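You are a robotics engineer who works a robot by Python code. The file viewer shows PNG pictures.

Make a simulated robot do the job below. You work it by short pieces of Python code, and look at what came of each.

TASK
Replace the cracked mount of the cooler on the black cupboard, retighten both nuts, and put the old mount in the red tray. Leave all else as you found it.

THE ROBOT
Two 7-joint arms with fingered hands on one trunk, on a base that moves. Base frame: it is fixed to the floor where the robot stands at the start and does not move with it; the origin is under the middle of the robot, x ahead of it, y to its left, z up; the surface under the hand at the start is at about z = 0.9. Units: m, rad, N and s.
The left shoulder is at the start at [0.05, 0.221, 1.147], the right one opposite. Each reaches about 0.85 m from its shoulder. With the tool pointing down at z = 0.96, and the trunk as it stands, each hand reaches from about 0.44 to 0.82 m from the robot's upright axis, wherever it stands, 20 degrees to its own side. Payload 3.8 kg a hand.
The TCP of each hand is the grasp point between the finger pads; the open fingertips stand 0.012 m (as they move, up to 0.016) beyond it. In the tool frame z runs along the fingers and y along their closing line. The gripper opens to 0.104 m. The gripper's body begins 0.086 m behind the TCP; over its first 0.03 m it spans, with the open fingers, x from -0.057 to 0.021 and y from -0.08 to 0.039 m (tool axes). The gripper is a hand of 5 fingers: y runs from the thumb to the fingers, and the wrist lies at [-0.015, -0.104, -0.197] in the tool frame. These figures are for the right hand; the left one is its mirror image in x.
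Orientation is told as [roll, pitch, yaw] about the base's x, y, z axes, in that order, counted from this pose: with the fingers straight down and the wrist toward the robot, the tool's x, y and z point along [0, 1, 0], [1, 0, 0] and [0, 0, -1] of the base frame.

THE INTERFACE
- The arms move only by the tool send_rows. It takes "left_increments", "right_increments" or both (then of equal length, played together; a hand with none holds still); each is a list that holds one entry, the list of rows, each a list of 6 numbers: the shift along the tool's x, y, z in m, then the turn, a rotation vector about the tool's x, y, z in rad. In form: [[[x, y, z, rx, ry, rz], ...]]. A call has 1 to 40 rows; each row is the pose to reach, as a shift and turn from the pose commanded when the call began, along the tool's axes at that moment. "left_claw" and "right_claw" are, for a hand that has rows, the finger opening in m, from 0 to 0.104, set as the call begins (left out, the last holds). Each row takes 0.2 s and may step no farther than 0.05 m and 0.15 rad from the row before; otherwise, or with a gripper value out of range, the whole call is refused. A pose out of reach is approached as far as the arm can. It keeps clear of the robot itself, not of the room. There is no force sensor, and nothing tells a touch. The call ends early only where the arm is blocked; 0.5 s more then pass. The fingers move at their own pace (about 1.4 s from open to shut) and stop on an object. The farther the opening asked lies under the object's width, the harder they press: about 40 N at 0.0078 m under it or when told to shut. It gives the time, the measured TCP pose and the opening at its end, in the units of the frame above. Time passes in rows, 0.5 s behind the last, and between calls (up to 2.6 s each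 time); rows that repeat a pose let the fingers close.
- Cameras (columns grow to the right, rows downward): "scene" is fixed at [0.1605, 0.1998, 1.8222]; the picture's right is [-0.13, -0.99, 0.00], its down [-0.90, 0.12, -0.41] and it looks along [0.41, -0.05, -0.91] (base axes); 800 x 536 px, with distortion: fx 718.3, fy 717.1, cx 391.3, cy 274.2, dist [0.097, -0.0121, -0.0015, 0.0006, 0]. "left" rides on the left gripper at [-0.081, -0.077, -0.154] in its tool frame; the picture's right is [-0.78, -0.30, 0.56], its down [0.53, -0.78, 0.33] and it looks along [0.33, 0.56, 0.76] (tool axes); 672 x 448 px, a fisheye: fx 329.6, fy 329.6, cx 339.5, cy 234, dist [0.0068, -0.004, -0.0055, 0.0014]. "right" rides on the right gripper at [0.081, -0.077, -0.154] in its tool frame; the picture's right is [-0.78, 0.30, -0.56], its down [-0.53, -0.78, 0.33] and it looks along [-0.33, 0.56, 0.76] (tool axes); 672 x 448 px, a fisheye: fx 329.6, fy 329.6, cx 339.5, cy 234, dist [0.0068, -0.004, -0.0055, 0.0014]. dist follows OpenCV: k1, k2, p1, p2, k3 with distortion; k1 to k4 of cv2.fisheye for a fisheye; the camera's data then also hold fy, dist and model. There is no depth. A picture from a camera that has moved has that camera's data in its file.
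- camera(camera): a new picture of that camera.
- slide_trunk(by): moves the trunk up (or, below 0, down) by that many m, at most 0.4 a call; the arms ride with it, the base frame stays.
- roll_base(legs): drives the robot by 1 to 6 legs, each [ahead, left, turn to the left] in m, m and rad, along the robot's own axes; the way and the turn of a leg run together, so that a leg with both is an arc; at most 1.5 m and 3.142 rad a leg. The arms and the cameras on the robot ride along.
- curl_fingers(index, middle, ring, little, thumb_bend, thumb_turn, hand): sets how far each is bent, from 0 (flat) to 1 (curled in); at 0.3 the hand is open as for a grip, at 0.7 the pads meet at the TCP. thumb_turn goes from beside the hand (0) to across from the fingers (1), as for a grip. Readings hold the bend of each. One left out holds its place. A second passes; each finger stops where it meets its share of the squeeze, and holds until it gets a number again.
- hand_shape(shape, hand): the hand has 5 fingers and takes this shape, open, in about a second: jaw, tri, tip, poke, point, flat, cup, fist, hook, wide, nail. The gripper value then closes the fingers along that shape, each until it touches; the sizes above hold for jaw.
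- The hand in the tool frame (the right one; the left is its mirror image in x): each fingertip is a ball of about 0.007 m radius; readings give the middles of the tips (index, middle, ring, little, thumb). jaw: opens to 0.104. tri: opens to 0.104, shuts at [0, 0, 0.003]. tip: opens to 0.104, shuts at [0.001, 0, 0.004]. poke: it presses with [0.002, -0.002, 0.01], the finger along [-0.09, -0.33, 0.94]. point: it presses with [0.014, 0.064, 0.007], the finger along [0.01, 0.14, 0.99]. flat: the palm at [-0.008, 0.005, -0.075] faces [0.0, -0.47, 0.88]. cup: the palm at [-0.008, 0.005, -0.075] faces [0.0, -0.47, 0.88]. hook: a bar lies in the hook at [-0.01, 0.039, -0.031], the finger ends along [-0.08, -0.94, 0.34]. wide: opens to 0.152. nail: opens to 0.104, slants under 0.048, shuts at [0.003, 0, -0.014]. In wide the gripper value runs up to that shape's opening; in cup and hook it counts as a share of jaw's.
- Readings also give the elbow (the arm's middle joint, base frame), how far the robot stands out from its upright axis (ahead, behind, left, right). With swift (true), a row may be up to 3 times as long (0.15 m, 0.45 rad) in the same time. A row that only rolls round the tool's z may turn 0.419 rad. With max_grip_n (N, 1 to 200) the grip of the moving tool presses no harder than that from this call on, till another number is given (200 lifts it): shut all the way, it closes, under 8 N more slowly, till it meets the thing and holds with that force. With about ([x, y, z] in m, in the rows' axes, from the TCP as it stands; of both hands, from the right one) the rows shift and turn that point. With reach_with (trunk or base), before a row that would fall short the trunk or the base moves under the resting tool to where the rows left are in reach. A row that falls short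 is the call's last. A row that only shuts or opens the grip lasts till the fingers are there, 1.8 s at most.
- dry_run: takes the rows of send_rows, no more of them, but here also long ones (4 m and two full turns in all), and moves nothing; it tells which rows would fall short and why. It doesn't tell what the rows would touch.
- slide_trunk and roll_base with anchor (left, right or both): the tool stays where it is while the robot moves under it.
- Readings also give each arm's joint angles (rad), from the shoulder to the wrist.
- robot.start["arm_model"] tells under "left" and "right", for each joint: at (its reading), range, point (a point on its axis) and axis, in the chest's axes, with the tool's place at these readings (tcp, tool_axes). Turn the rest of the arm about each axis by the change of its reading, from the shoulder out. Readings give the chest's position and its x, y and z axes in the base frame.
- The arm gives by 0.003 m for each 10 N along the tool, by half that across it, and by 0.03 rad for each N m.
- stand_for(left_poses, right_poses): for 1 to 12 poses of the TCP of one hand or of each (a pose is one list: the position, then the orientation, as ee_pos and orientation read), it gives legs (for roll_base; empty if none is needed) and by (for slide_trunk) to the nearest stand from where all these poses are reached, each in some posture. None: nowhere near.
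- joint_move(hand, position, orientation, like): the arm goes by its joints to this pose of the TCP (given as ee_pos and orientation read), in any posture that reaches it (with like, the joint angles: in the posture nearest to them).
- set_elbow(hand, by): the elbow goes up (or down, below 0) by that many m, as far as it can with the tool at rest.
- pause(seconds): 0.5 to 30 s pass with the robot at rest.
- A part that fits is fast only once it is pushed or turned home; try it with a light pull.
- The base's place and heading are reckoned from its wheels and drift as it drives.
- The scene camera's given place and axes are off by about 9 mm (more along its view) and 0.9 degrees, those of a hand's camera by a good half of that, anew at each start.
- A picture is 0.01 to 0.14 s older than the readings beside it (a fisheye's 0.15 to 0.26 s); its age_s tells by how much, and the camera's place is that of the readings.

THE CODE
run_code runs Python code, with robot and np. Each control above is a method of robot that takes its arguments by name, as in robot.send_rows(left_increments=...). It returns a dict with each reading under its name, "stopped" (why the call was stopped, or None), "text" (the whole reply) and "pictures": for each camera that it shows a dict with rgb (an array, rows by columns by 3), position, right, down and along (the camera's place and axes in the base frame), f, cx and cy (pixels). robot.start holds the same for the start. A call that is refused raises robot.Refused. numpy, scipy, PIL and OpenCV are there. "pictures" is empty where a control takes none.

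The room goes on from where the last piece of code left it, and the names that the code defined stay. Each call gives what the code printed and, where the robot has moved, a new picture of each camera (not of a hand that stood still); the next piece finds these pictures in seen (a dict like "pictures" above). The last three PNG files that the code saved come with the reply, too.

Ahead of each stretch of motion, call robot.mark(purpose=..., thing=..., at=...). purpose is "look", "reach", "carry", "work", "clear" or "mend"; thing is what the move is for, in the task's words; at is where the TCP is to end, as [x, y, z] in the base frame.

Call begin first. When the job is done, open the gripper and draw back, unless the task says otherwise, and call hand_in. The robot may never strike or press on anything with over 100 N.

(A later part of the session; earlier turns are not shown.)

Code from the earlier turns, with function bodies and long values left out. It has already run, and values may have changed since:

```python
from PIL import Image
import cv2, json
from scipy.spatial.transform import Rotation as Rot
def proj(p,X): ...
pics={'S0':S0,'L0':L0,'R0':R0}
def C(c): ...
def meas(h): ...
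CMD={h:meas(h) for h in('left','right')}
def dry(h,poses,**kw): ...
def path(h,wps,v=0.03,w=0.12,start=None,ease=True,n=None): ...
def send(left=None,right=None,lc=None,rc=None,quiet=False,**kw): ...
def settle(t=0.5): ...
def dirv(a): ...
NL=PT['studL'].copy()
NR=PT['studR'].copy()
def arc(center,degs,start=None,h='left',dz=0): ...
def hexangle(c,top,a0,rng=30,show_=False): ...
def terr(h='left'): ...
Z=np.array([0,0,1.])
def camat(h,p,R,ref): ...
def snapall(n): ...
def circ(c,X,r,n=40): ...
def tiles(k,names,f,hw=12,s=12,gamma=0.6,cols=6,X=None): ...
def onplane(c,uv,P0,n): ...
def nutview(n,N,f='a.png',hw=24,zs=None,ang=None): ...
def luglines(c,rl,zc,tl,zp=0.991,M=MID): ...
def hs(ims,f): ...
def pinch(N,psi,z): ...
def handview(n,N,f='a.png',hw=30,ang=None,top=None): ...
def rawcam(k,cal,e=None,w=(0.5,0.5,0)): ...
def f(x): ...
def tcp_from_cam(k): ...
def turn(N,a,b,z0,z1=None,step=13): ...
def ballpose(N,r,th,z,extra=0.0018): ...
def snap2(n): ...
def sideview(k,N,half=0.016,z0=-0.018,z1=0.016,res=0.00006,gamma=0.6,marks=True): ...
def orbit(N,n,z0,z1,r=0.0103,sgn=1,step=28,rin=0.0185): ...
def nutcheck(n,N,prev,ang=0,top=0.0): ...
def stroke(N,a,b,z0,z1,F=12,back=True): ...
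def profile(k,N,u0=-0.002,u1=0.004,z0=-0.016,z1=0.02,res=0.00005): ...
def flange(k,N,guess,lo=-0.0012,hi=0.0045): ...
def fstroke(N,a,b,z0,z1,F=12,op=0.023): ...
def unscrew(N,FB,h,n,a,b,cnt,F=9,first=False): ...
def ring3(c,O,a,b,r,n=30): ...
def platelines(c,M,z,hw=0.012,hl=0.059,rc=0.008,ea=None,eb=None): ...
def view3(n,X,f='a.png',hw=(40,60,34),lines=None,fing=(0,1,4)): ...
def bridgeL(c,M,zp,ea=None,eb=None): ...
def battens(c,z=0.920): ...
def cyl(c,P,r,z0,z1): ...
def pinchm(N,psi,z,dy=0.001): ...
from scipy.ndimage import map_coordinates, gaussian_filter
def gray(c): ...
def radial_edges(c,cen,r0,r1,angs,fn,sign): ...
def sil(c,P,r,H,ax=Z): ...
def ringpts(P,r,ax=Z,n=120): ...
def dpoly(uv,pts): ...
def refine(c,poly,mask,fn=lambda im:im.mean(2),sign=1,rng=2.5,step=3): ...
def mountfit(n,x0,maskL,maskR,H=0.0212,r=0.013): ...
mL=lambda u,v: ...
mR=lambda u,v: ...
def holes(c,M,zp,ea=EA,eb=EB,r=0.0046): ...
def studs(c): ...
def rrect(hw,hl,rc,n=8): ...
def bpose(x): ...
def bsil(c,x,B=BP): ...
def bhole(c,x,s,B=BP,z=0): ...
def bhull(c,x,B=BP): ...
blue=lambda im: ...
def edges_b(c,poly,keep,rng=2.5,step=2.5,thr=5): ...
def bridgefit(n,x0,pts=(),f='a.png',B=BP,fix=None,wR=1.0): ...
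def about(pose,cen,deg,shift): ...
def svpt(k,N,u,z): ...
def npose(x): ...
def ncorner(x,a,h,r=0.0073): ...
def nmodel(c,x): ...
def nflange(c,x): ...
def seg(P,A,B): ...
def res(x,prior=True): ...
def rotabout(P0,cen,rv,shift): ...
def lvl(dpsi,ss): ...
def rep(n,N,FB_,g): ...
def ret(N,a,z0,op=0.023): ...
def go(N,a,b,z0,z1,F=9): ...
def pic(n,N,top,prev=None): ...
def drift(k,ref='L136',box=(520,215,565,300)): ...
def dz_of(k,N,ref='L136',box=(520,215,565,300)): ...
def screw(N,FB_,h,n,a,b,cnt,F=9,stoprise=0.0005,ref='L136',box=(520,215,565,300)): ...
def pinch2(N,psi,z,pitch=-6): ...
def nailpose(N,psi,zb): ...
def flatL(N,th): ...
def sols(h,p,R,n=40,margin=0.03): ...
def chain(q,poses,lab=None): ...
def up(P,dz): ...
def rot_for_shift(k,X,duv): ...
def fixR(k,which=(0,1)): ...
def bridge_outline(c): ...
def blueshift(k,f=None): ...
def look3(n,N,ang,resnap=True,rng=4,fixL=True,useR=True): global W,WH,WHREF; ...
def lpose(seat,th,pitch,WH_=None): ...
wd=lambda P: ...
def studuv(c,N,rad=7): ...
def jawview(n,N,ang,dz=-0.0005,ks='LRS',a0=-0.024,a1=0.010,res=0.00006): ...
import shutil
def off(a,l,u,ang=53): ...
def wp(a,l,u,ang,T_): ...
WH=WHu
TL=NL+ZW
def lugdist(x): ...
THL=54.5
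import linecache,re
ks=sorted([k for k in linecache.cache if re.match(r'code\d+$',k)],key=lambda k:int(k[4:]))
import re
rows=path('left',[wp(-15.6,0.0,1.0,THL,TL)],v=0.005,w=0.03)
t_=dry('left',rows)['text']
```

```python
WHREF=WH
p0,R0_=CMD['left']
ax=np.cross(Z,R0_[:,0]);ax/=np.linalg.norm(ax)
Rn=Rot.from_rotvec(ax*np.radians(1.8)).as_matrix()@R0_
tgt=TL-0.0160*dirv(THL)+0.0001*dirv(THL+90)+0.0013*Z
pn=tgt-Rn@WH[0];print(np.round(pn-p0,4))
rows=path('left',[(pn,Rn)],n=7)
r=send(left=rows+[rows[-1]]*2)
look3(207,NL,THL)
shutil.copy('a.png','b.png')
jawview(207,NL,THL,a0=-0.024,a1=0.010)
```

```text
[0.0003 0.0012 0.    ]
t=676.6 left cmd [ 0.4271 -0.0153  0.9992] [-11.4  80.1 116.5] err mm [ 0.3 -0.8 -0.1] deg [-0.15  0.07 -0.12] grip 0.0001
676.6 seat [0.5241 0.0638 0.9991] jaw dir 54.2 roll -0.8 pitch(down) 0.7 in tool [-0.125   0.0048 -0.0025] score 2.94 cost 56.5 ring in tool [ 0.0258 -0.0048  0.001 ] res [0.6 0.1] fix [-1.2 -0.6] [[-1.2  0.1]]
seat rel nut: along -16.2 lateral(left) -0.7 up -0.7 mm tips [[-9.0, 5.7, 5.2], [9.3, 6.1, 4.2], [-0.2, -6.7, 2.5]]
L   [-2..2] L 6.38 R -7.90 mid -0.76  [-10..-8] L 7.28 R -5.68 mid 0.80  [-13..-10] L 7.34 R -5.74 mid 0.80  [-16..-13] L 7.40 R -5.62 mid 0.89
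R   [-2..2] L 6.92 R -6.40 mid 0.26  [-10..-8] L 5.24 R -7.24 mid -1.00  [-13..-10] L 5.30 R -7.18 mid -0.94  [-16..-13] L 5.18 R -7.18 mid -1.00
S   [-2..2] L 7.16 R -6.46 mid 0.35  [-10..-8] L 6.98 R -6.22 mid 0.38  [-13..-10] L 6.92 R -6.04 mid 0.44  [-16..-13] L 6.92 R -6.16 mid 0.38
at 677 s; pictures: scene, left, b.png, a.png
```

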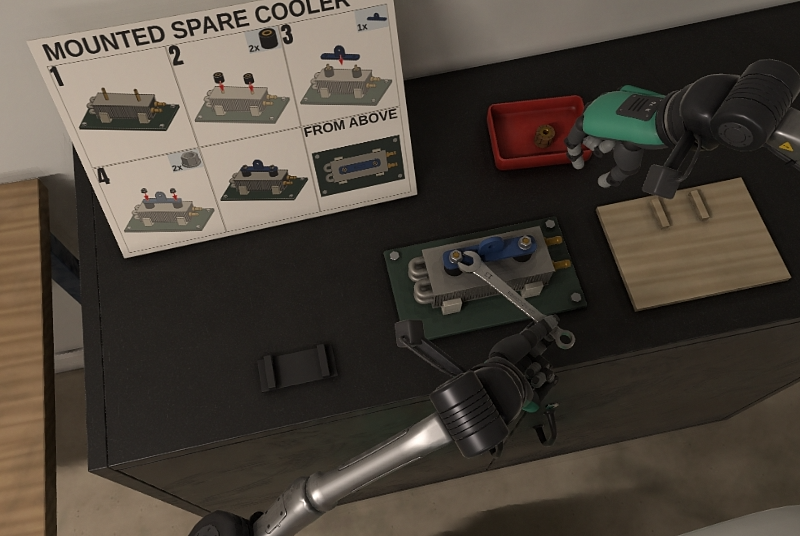

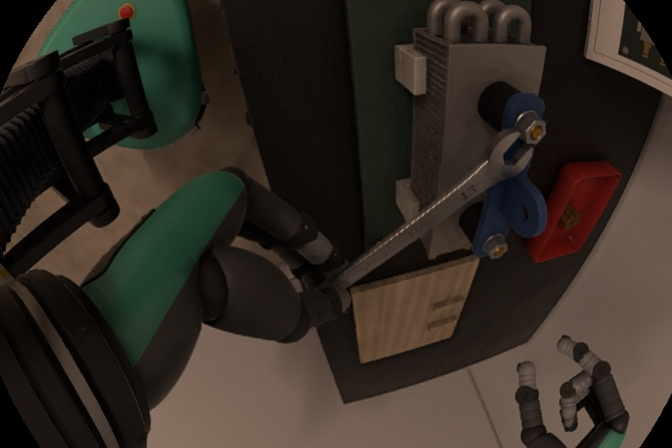

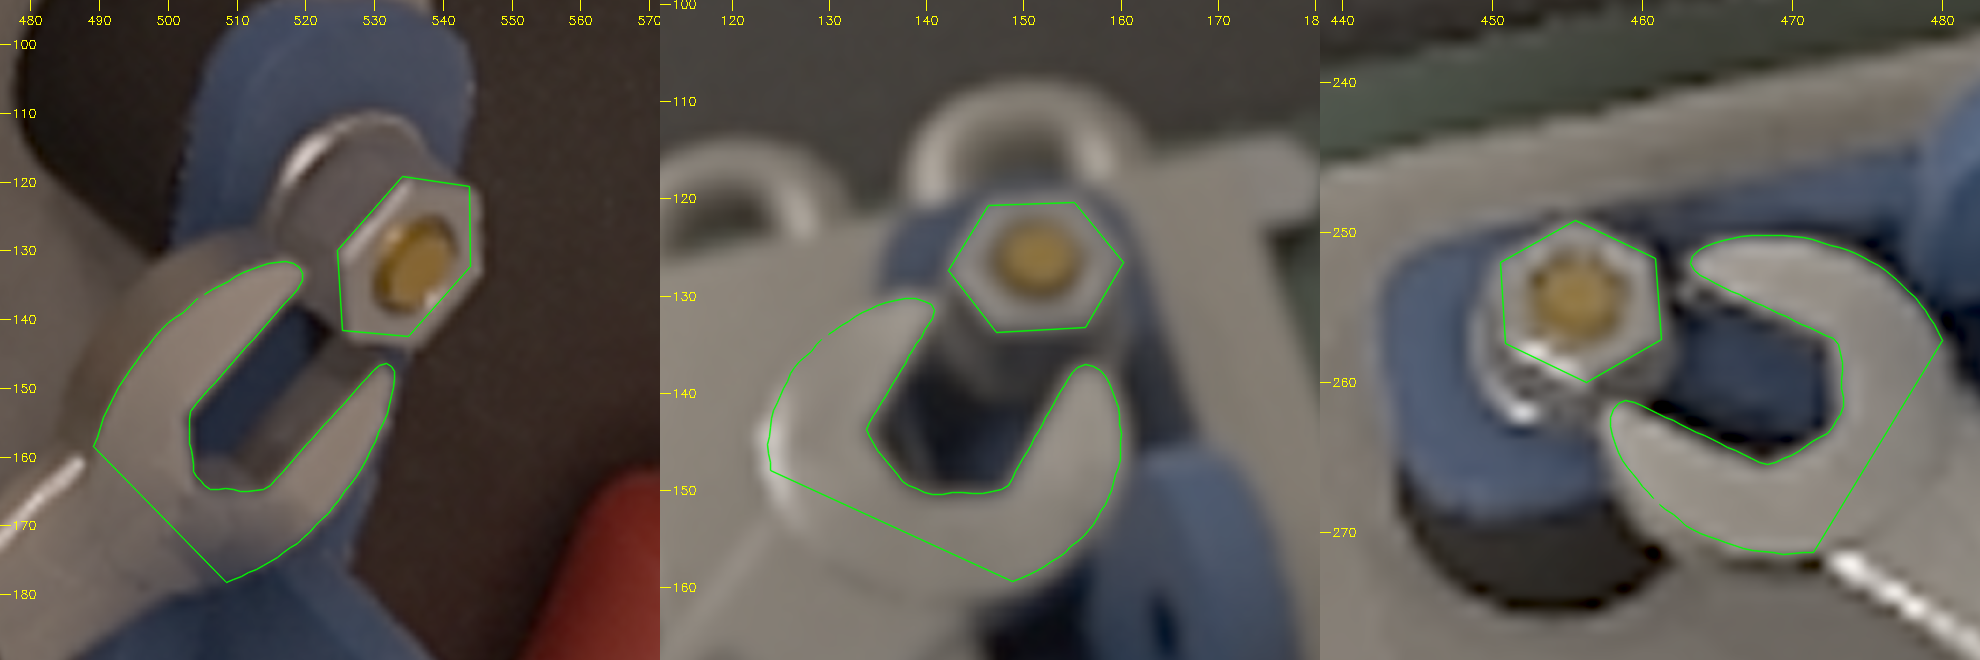

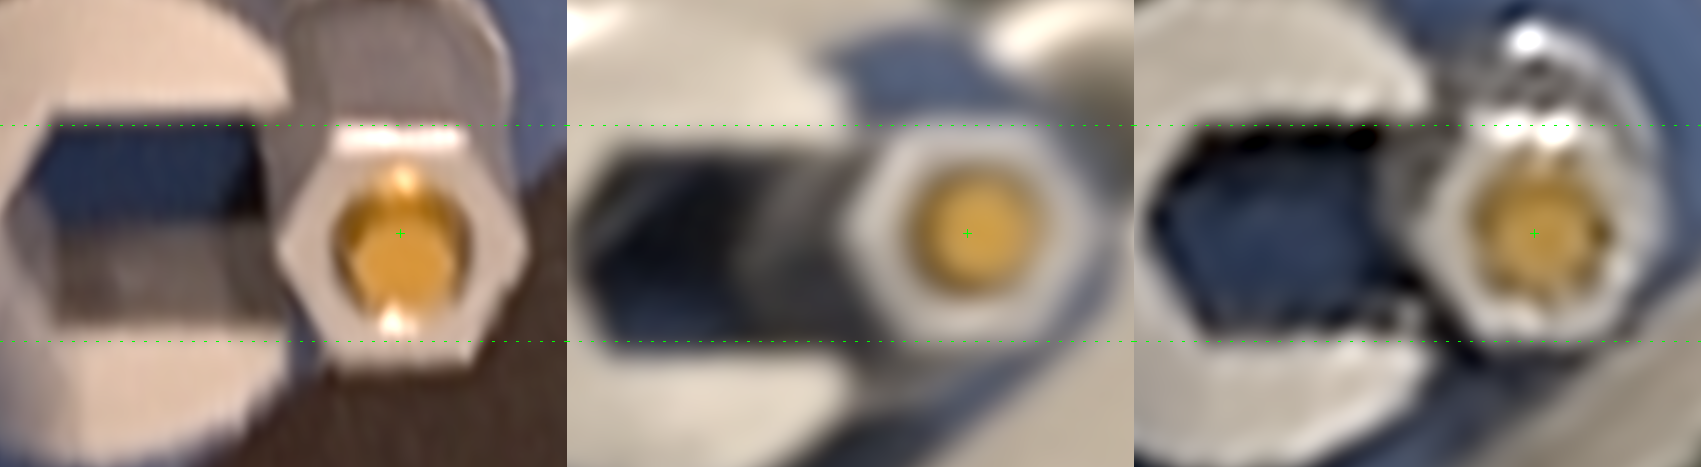

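```python
WHREF=WH
p0,R0_=CMD['left']
rows=[off(a,l,u,THL) for a,l,u in((0.2,0.4,0.6),(0.6,0.8,1.2),(1.2,0.8,1.4),(2.2,0.8,1.4),(3.3,0.8,1.4),(4.4,0.8,1.4))]
r=send(left=rows+[rows[-1]])
look3(208,NL,THL)
shutil.copy('a.png','b.png')
jawview(208,NL,THL,a0=-0.024,a1=0.010)
```

```text
t=678.1 left cmd [ 0.429  -0.0112  1.0006] [-11.4  80.1 116.5] err mm [ 0.9  0.2 -0.9] deg [-0.15  0.07 -0.12] grip 0.0001
678.1 seat [0.5259 0.0676 1.0003] jaw dir 53.4 roll -1.0 pitch(down) 1.6 in tool [-0.1248  0.005  -0.0023] score 2.87 cost 99.0 ring in tool [ 0.0259 -0.0068 -0.0014] res [-0.1 -0.9] fix [ 0.1 -2.4] [[-1.1  0. ]]
seat rel nut: along -12.1 lateral(left) 0.0 up 0.5 mm tips [[-7.0, 5.8, 5.3], [9.3, 6.1, 4.2], [-0.2, -6.7, 2.5]]
L   [-2..2] L 6.68 R -7.78 mid -0.55  [-10..-8] L 6.62 R -6.46 mid 0.08  [-13..-10] L 6.56 R -6.58 mid -0.01  [-16..-13] L 6.44 R -6.52 mid -0.04
R   [-2..2] L 6.98 R -6.40 mid 0.29  [-10..-8] L 5.96 R -6.46 mid -0.25  [-13..-10] L 5.96 R -6.46 mid -0.25  [-16..-13] L 6.20 R -6.46 mid -0.13
S   [-2..2] L 7.16 R -6.64 mid 0.26  [-10..-8] L 7.40 R -5.62 mid 0.89  [-13..-10] L 7.46 R -5.44 mid 1.01  [-16..-13] L 7.46 R -5.56 mid 0.95
at 678 s; pictures: scene, left, b.png, a.png
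```

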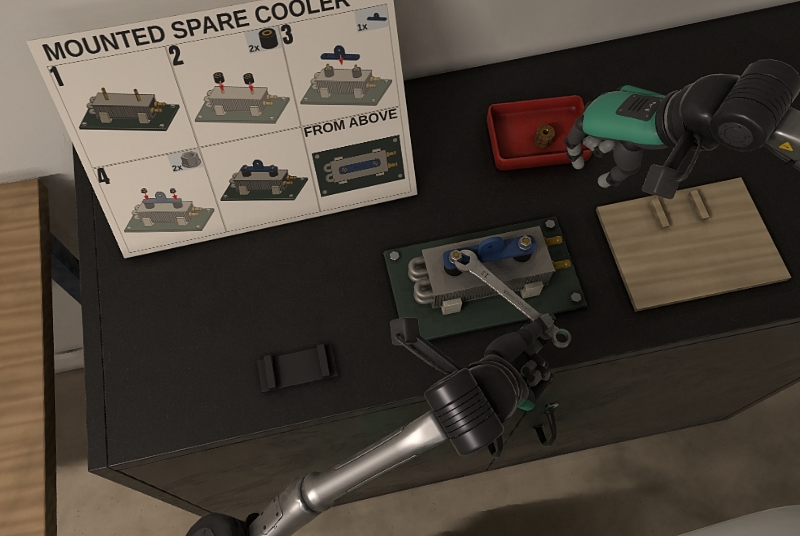

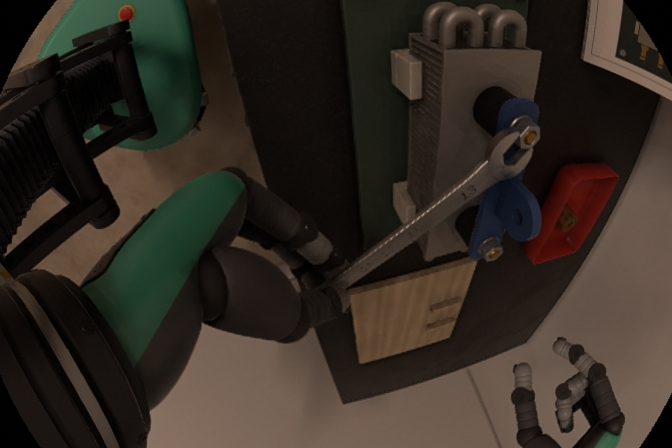

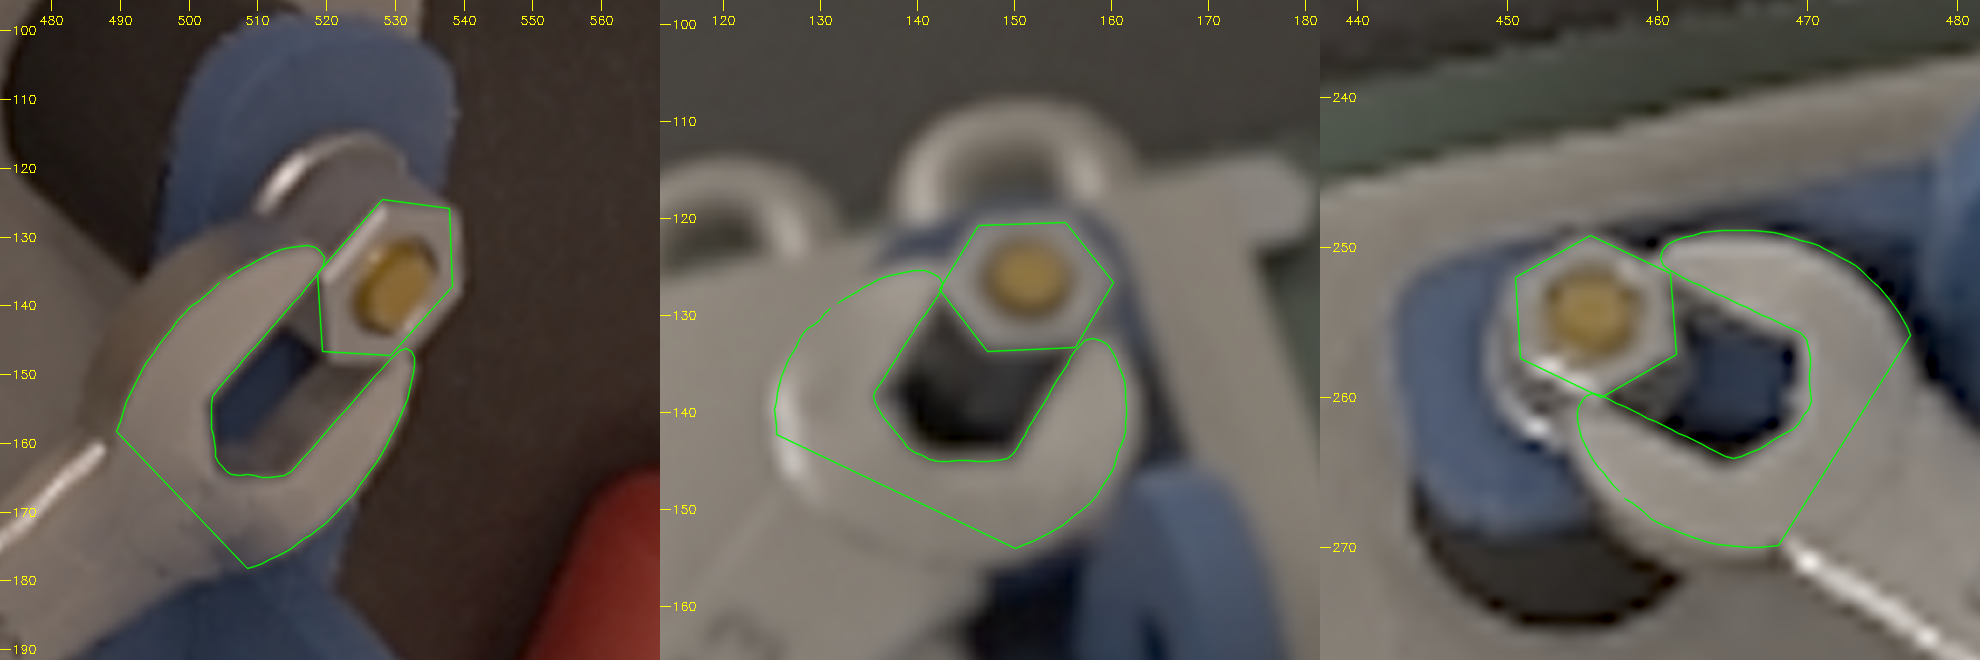

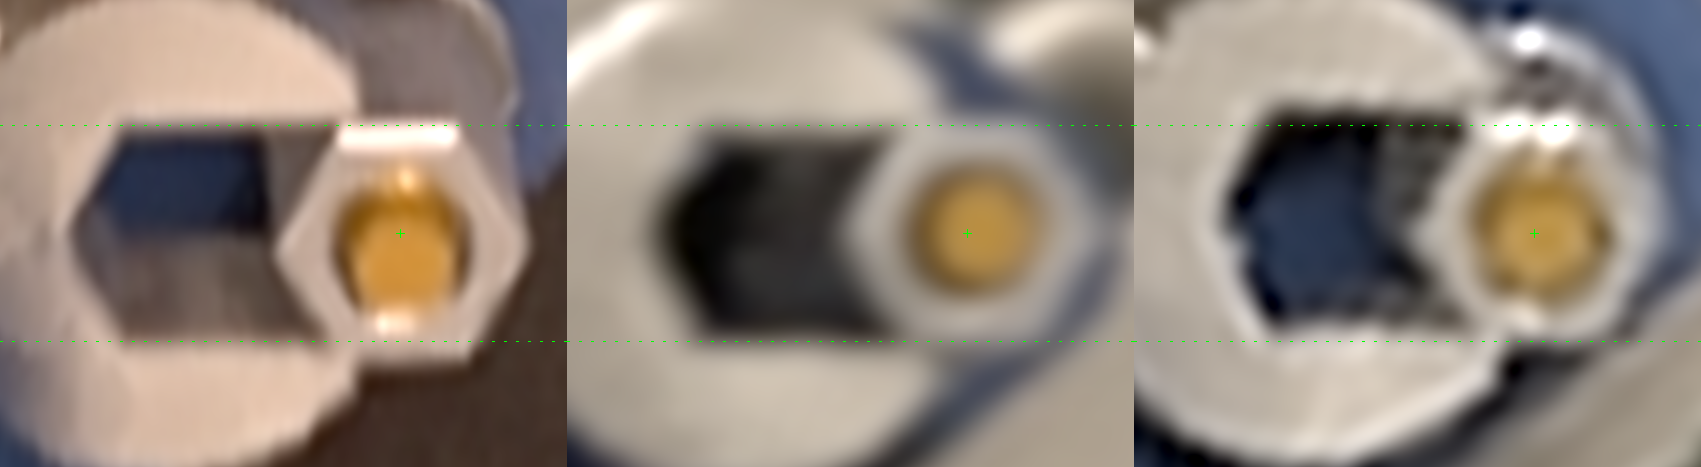

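```python
WHREF=WH
p0,R0_=CMD['left']
rows=[off(a,l,u,THL) for a,l,u in((1.5,0,-0.1),(4,0,-0.5),(6.5,0,-1.0),(9,0,-1.5),(11.3,0,-2.0))]
r=send(left=rows+[rows[-1]])
look3(209,NL,THL)
shutil.copy('a.png','b.png')
jawview(209,NL,THL,a0=-0.018,a1=0.016)
```

```text
t=679.5 left cmd [ 0.4356 -0.002   0.9986] [-11.4  80.1 116.5] err mm [ 0.3 -0.7  1. ] deg [-0.08  0.05 -0.24] grip 0.0001
679.5 seat [0.5321 0.0759 0.9988] jaw dir 53.2 roll -0.8 pitch(down) 1.1 in tool [-0.124   0.0044 -0.0019] score 2.74 cost 105.8 ring in tool [ 0.0269 -0.0059 -0.0014] res [ 0.  -1.2] fix [ 1.  -0.3] [[-0.9 -0.3]]
seat rel nut: along -1.7 lateral(left) -0.2 up -1.0 mm tips [[-7.0, 5.8, 5.3], [9.3, 6.1, 4.2], [1.0, -6.7, 3.4]]
L   [-2..2] L 6.44 R -4.84 mid 0.80  [-10..-8] L 4.82 R -6.88 mid -1.03  [-13..-10] L 4.82 R -4.84 mid -0.01  [-16..-13] L 4.82 R -8.50 mid -1.84
R   [-2..2] L 4.82 R -6.04 mid -0.61  [-10..-8] L 4.82 R -4.90 mid -0.04  [-13..-10] L 4.82 R -4.90 mid -0.04  [-16..-13] L 7.70 R -8.50 mid -0.40
S   [-2..2] L 7.04 R -4.84 mid 1.10  [-10..-8] L 5.42 R -5.08 mid 0.17  [-13..-10] L 5.06 R -8.38 mid -1.66  [-16..-13] L 7.52 R -7.60 mid -0.04
at 680 s; pictures: scene, left, b.png, a.png
```

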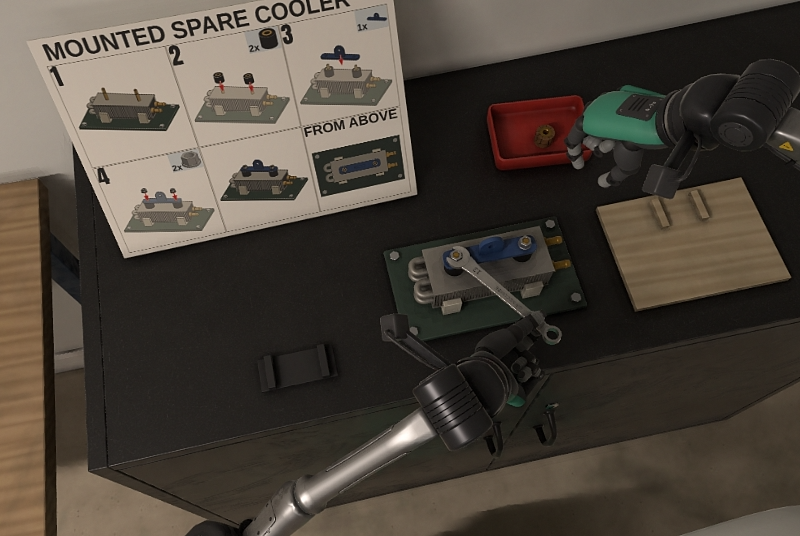

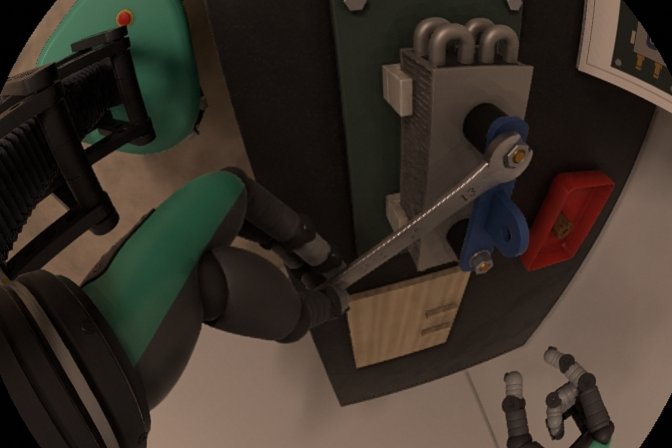

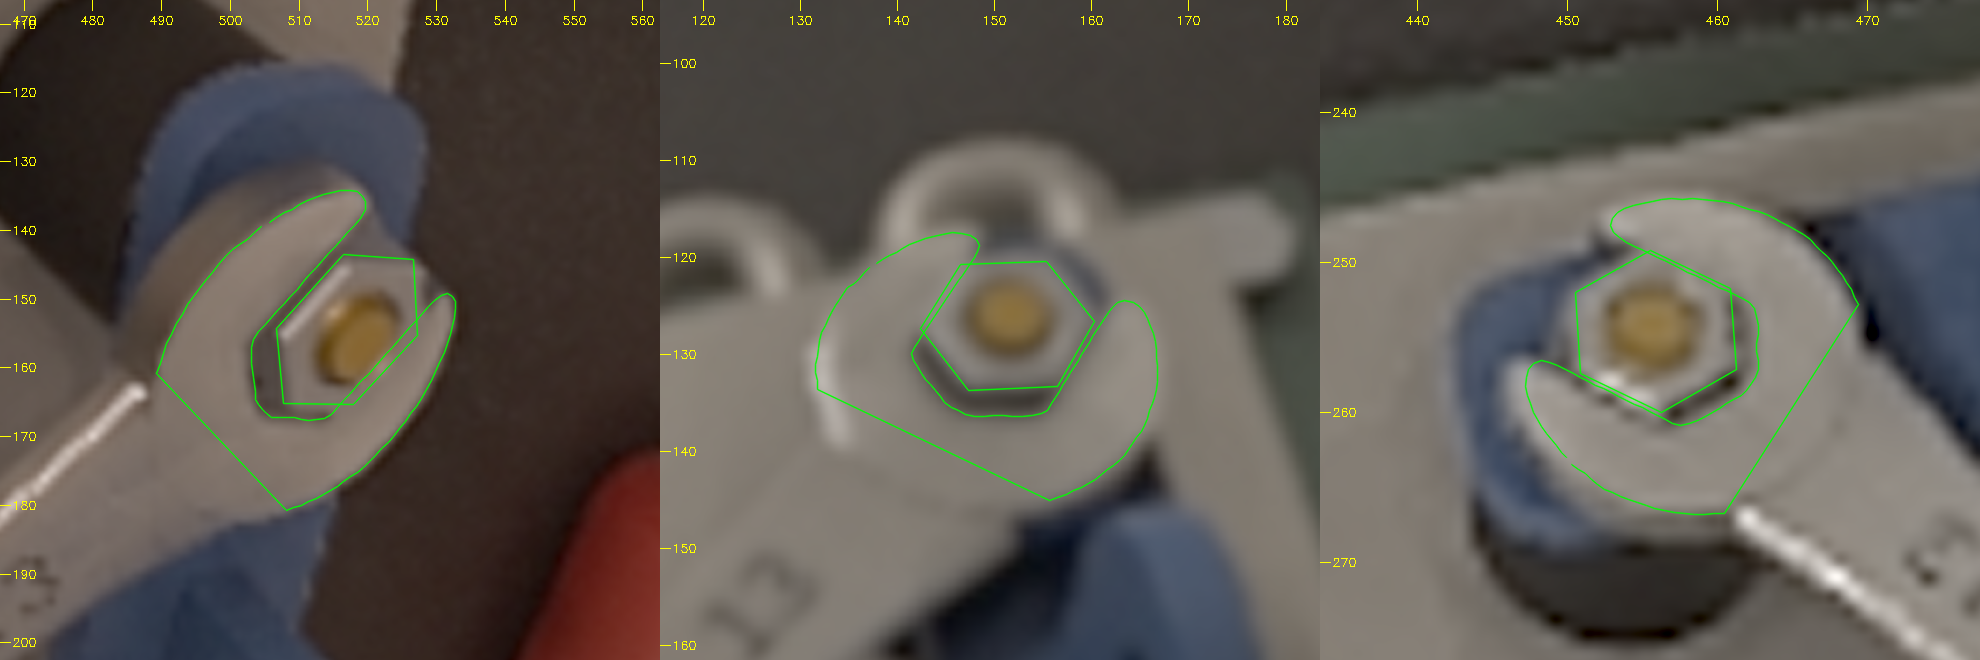

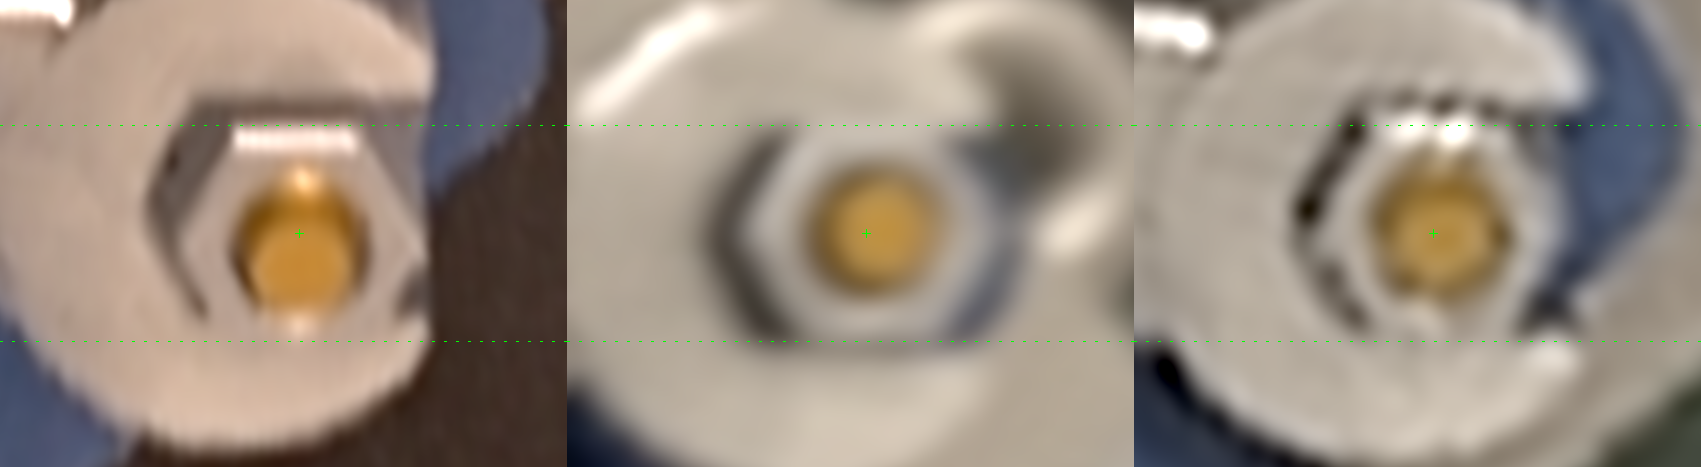

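```python
WHREF=WH
p0,R0_=CMD['left']
S0=(p0+0.0004*dirv(THL)-0.001*Z,R0_)
rows=arc(NL,[-1.5,-5,-10,-16,-22,-28,-34,-39,-43,-45.5,-46.5,-46.5],start=S0)
t_=dry('left',rows+arc(NL,[-52,-58,-64,-68],start=S0))['text'];print(t_[:30]);assert t_.startswith('every row')
robot.mark(purpose="work",thing="tighten the left nut with the spanner",at=[float(x) for x in rows[-1][0]])
r=send(left=rows)
def load(N):
    pc,Rc=CMD['left'];pm,Rm=meas('left');d=(pc-N)[:2];tg=np.array([-d[1],d[0]])/np.linalg.norm(d)
    print('hand held back by %.1f mm'%((pm-pc)[:2]@tg*1e3))
load(NL)
look3(210,NL,8)
shutil.copy('a.png','b.png')
jawview(210,NL,8,a0=-0.018,a1=0.016)
print([hexangle(C(k+'210'),NL-0.0003*Z,10) for k in 'LRS'])
```

```text
every row is in reach
left fin
t=682.0 left cmd [0.4087 0.0934 0.9976] [-11.4  80.1  70. ] err mm [-1.8 -1.2 -0.8] deg [-0.23  0.33 -0.13] grip 0.0001
hand held back by 1.4 mm
682.0 seat [0.5321 0.0772 0.9989] jaw dir 7.9 roll -1.3 pitch(down) 0.6 in tool [-0.1244  0.0034 -0.0023] score 2.46 cost 97.3 ring in tool [ 0.0264 -0.0061  0.0017] res [0.  0.4] fix [-2.5 -2.4] [[-1.2 -0.1]]
seat rel nut: along -0.9 lateral(left) -0.1 up -0.9 mm tips [[-9.9, 6.2, 3.8], [9.3, 6.1, 4.2], [0.4, -6.8, 3.4]]
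L   [-2..2] L 6.20 R -4.84 mid 0.68  [-10..-8] L 7.04 R -5.74 mid 0.65  [-13..-10] L 7.88 R -5.14 mid 1.37  [-16..-13] L 8.36 R -7.72 mid 0.32
R   [-2..2] L 4.82 R -6.28 mid -0.73  [-10..-8] L 6.56 R -6.82 mid -0.13  [-13..-10] L 8.48 R -4.84 mid 1.82  [-16..-13] L 8.48 R -8.50 mid -0.01
S   [-2..2] L 4.82 R -4.84 mid -0.01  [-10..-8] L 8.48 R -8.38 mid 0.05  [-13..-10] L 8.12 R -8.44 mid -0.16  [-16..-13] L 8.48 R -8.50 mid -0.01
[np.float64(13.0), np.float64(13.0), np.float64(8.0)]
at 682 s; pictures: scene, left, b.png, a.png
```

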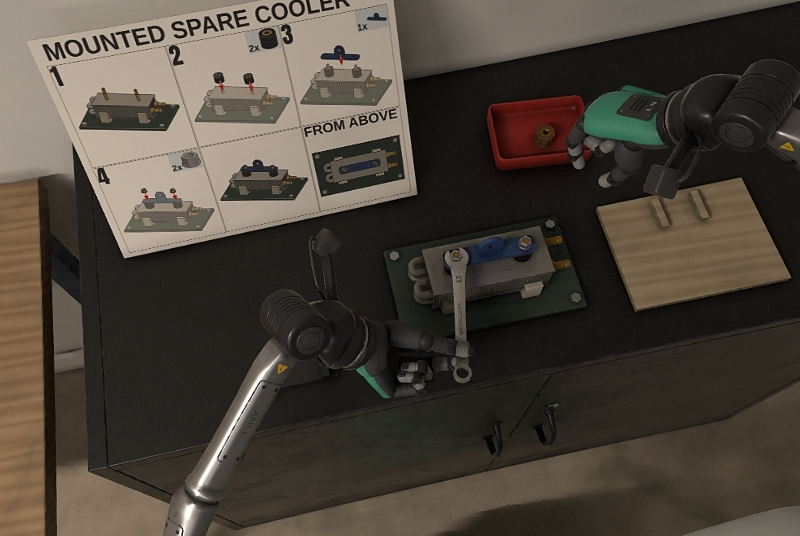

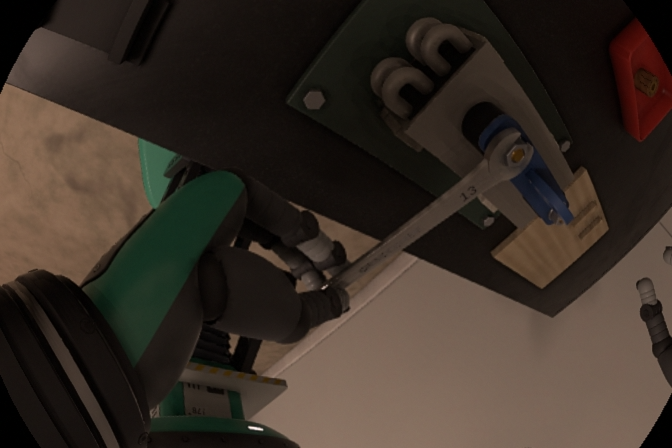

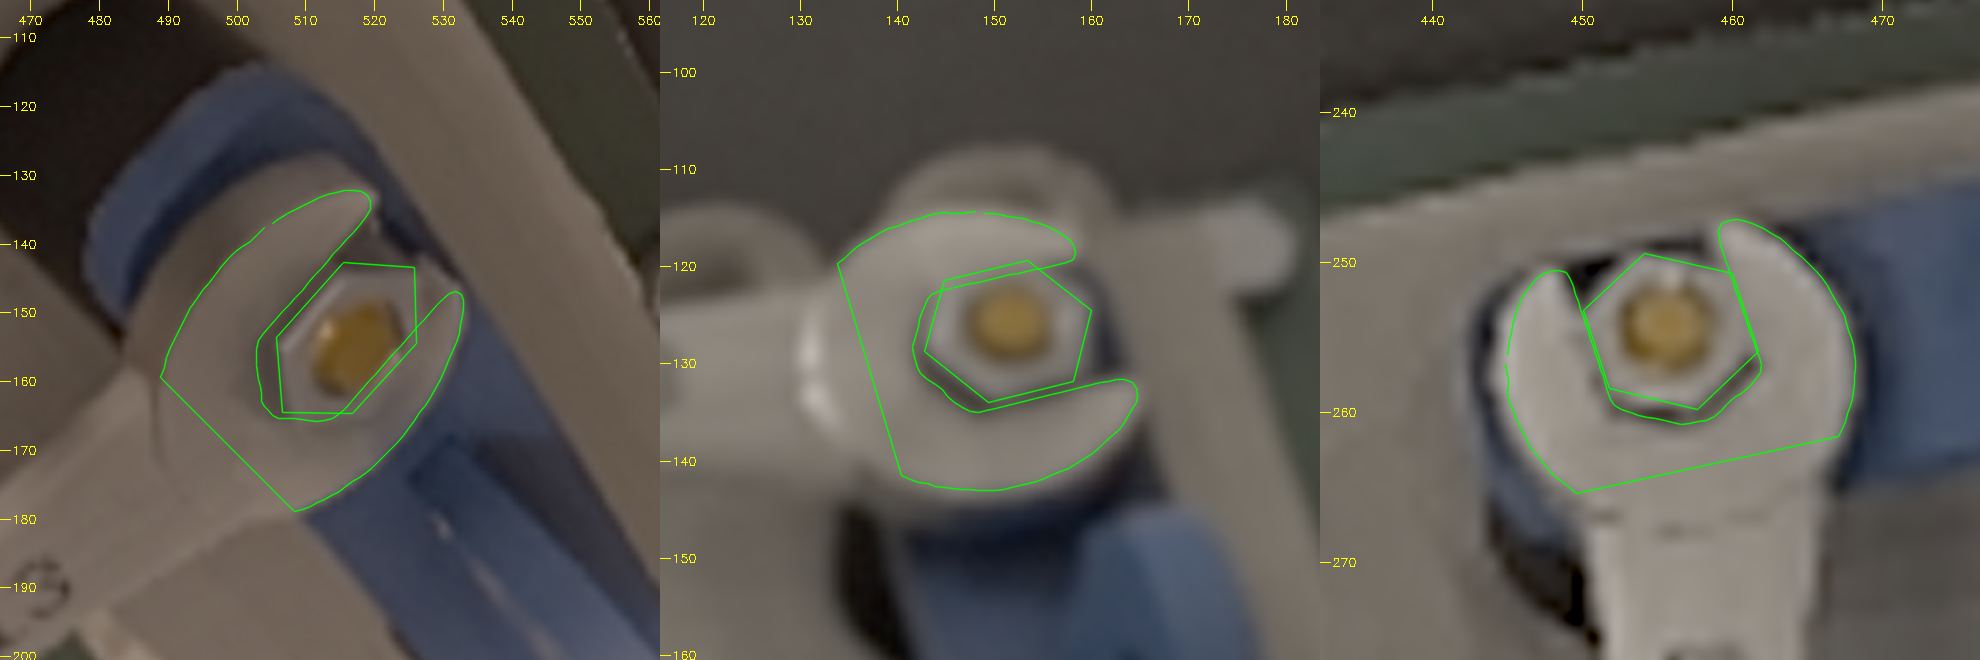

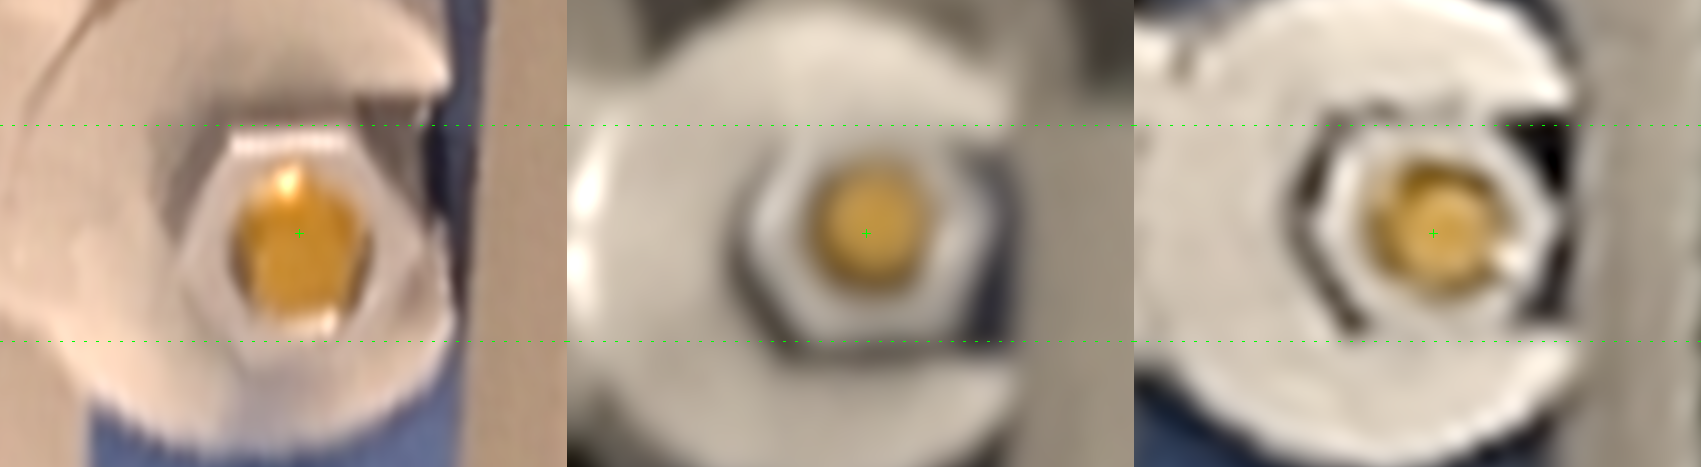

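```python
WHREF=WH
rows=arc(NL,[-1.5,-4,-6.5,-8.5,-10,-10])
r=send(left=rows);load(NL)
look3(211,NL,-1)
shutil.copy('a.png','b.png')
jawview(211,NL,-1,a0=-0.018,a1=0.016)
print([hexangle(C(k+'211'),NL-0.0003*Z,3) for k in 'LRS'])
```

```text
t=683.5 left cmd [0.4134 0.1148 0.9976] [-11.4  80.1  60. ] err mm [-0.5 -2.4  0.4] deg [ 0.12  0.07 -0.17] grip 0.0001
hand held back by 2.4 mm
683.5 seat [0.5322 0.0773 0.9989] jaw dir -1.6 roll -0.8 pitch(down) 0.8 in tool [-0.1245  0.0034 -0.0023] score 2.33 cost 87.1 ring in tool [ 0.0262 -0.0069  0.003 ] res [-0.   0.2] fix [-1.3 -2.1] [[-1.1 -0. ]]
seat rel nut: along -0.8 lateral(left) -0.2 up -1.0 mm tips [[-7.5, 5.7, 5.5], [8.3, 5.8, 3.5], [0.4, -6.8, 3.4]]
L   [-2..2] L 6.38 R -4.96 mid 0.71  [-10..-8] L 6.86 R -6.82 mid 0.02  [-13..-10] L 8.48 R -6.34 mid 1.07  [-16..-13] L 5.96 R -8.14 mid -1.09
R   [-2..2] L 4.82 R -6.22 mid -0.70  [-10..-8] L 6.14 R -7.84 mid -0.85  [-13..-10] L 8.48 R -6.40 mid 1.04  [-16..-13] L 8.48 R -8.50 mid -0.01
S   [-2..2] L 4.82 R -4.84 mid -0.01  [-10..-8] L 8.48 R -6.04 mid 1.22  [-13..-10] L 8.06 R -7.48 mid 0.29  [-16..-13] L 8.48 R -8.50 mid -0.01
[np.float64(0.0), np.float64(-1.0), np.float64(7.0)]
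at 684 s; pictures: scene, left, b.png, a.png
```

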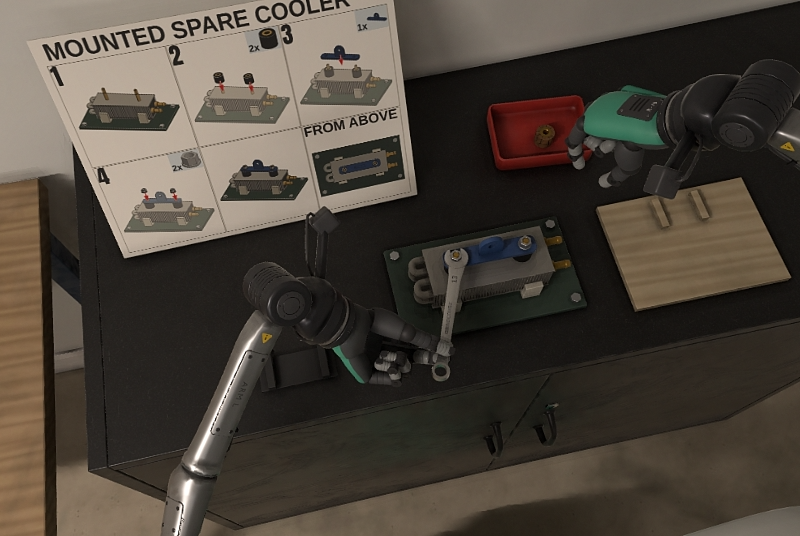

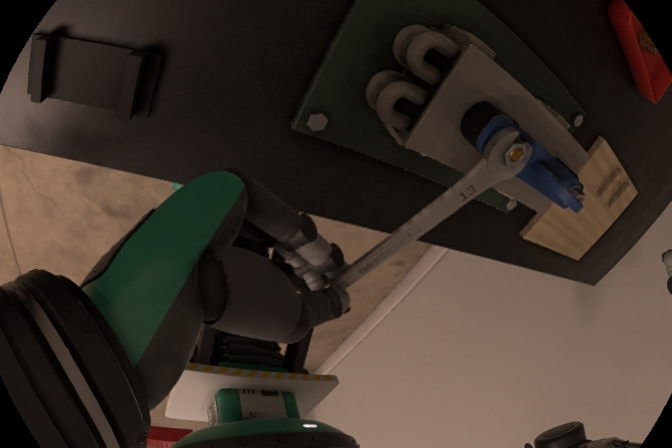

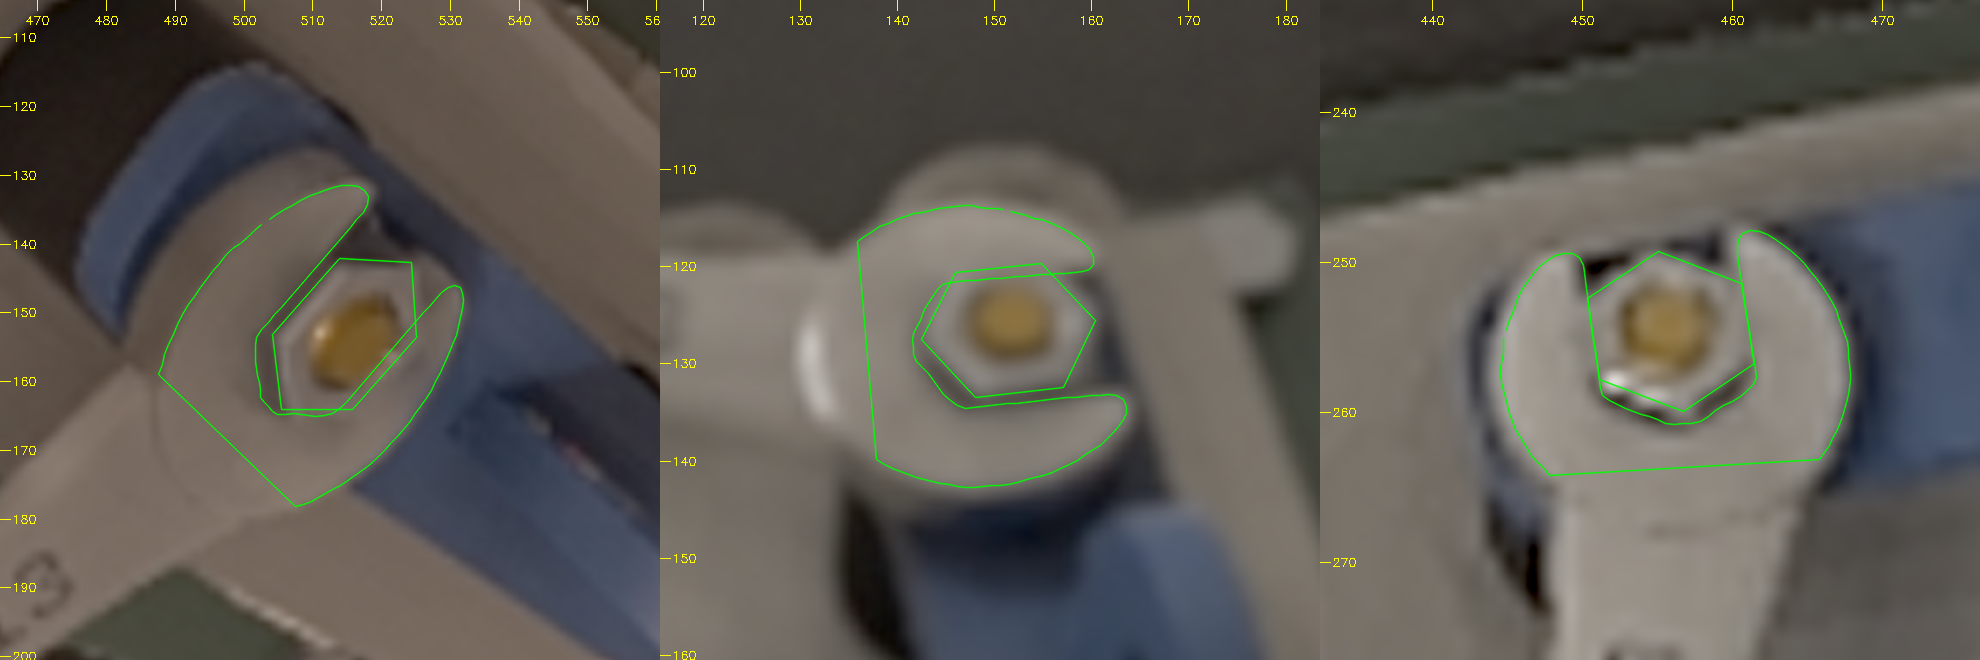

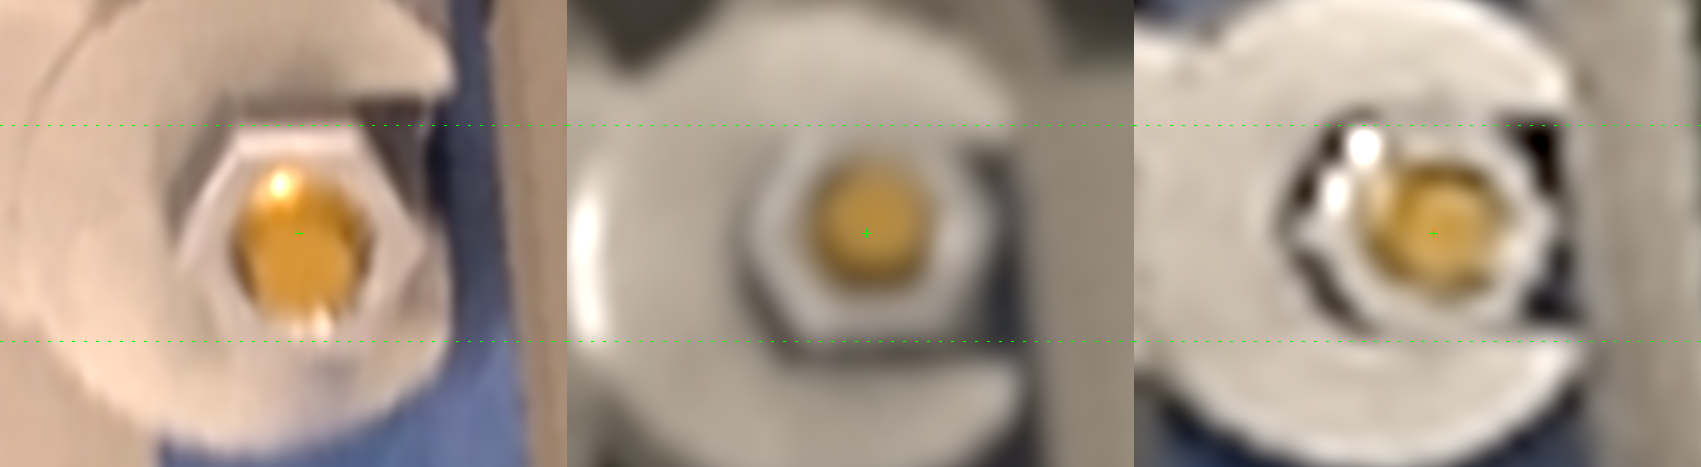

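```python
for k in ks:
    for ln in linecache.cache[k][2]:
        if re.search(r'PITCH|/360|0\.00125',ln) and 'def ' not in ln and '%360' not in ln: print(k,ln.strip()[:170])
print([k for k in pics if k[0]=='L' and k[1:].isdigit() and int(k[1:])<64])
for n in (33,34,35,36,37,43,44,50,51,52,56,60,61,193,196,209,210,211):
    c=C(f'L{n}');print(n,np.round(c['position']-NL,3),np.round(c['position']-NR,3))
```

```text
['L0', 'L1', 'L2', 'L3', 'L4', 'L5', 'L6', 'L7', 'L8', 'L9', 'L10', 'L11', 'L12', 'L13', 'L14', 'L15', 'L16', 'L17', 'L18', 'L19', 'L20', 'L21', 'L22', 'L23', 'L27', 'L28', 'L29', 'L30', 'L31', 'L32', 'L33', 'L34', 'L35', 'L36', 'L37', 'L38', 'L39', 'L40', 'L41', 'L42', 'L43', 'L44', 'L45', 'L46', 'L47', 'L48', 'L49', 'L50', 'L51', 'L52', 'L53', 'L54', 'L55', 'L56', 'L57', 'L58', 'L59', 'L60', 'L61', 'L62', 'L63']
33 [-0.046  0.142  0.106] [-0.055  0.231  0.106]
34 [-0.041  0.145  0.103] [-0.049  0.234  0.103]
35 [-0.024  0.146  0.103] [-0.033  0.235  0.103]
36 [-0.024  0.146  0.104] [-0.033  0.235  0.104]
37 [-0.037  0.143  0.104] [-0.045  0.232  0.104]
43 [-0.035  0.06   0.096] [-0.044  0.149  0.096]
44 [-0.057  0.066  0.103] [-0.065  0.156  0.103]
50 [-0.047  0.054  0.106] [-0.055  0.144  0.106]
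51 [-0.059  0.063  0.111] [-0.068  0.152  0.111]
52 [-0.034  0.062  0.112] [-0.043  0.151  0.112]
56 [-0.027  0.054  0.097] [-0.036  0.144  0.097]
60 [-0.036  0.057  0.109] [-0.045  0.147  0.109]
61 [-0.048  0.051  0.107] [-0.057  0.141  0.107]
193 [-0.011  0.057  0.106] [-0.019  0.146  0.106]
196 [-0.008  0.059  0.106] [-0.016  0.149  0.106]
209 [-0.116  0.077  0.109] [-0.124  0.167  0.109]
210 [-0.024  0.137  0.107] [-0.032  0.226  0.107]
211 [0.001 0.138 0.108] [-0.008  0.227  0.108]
at 684 s; pictures: none, as the robot has not moved
```

```python
def brassctr(c,N,res=0.00005,half=0.011):
    al=np.arange(half,-half,-res);A,B=np.meshgrid(al,al,indexing='ij')
    X=N+A.reshape(-1,1)*np.array([1,0,0])+B.reshape(-1,1)*np.array([0,1,0])
    uv=proj(c,X);g=np.stack([map_coordinates(c['f32'][...,i],uv.T[::-1],order=3) for i in range(3)],-1).reshape(len(al),len(al),3)
    return g,A,B
rowsim=[]
for N,ns in((NL,(33,34,35,209,210,211)),(NR,(43,50,52,56,193,196))):
    ims=[]
    for n in ns:
        c=C(f'L{n}');g,A,B=brassctr(c,N,res=0.00007)
        br=np.clip((g[...,0]-g[...,2])/(g[...,0]+1e-6)-0.35,0,None)*(np.hypot(A,B)<0.008)
        m=br>0.4*br.max();cx,cy=A[m].mean(),B[m].mean()
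        g,A,B=brassctr(c,N+[cx,cy,0],res=0.00007)
        im=np.ascontiguousarray((np.clip(g/np.percentile(g,99.5),0,1)**0.7*255).astype(np.uint8))
        cv2.putText(im,str(n),(5,20),0,0.7,(0,255,0),2);ims.append(im)
    rowsim.append(np.hstack(ims))
Image.fromarray(np.vstack(rowsim)).save('a.png')
```

```text
at 684 s; pictures: a.png
```

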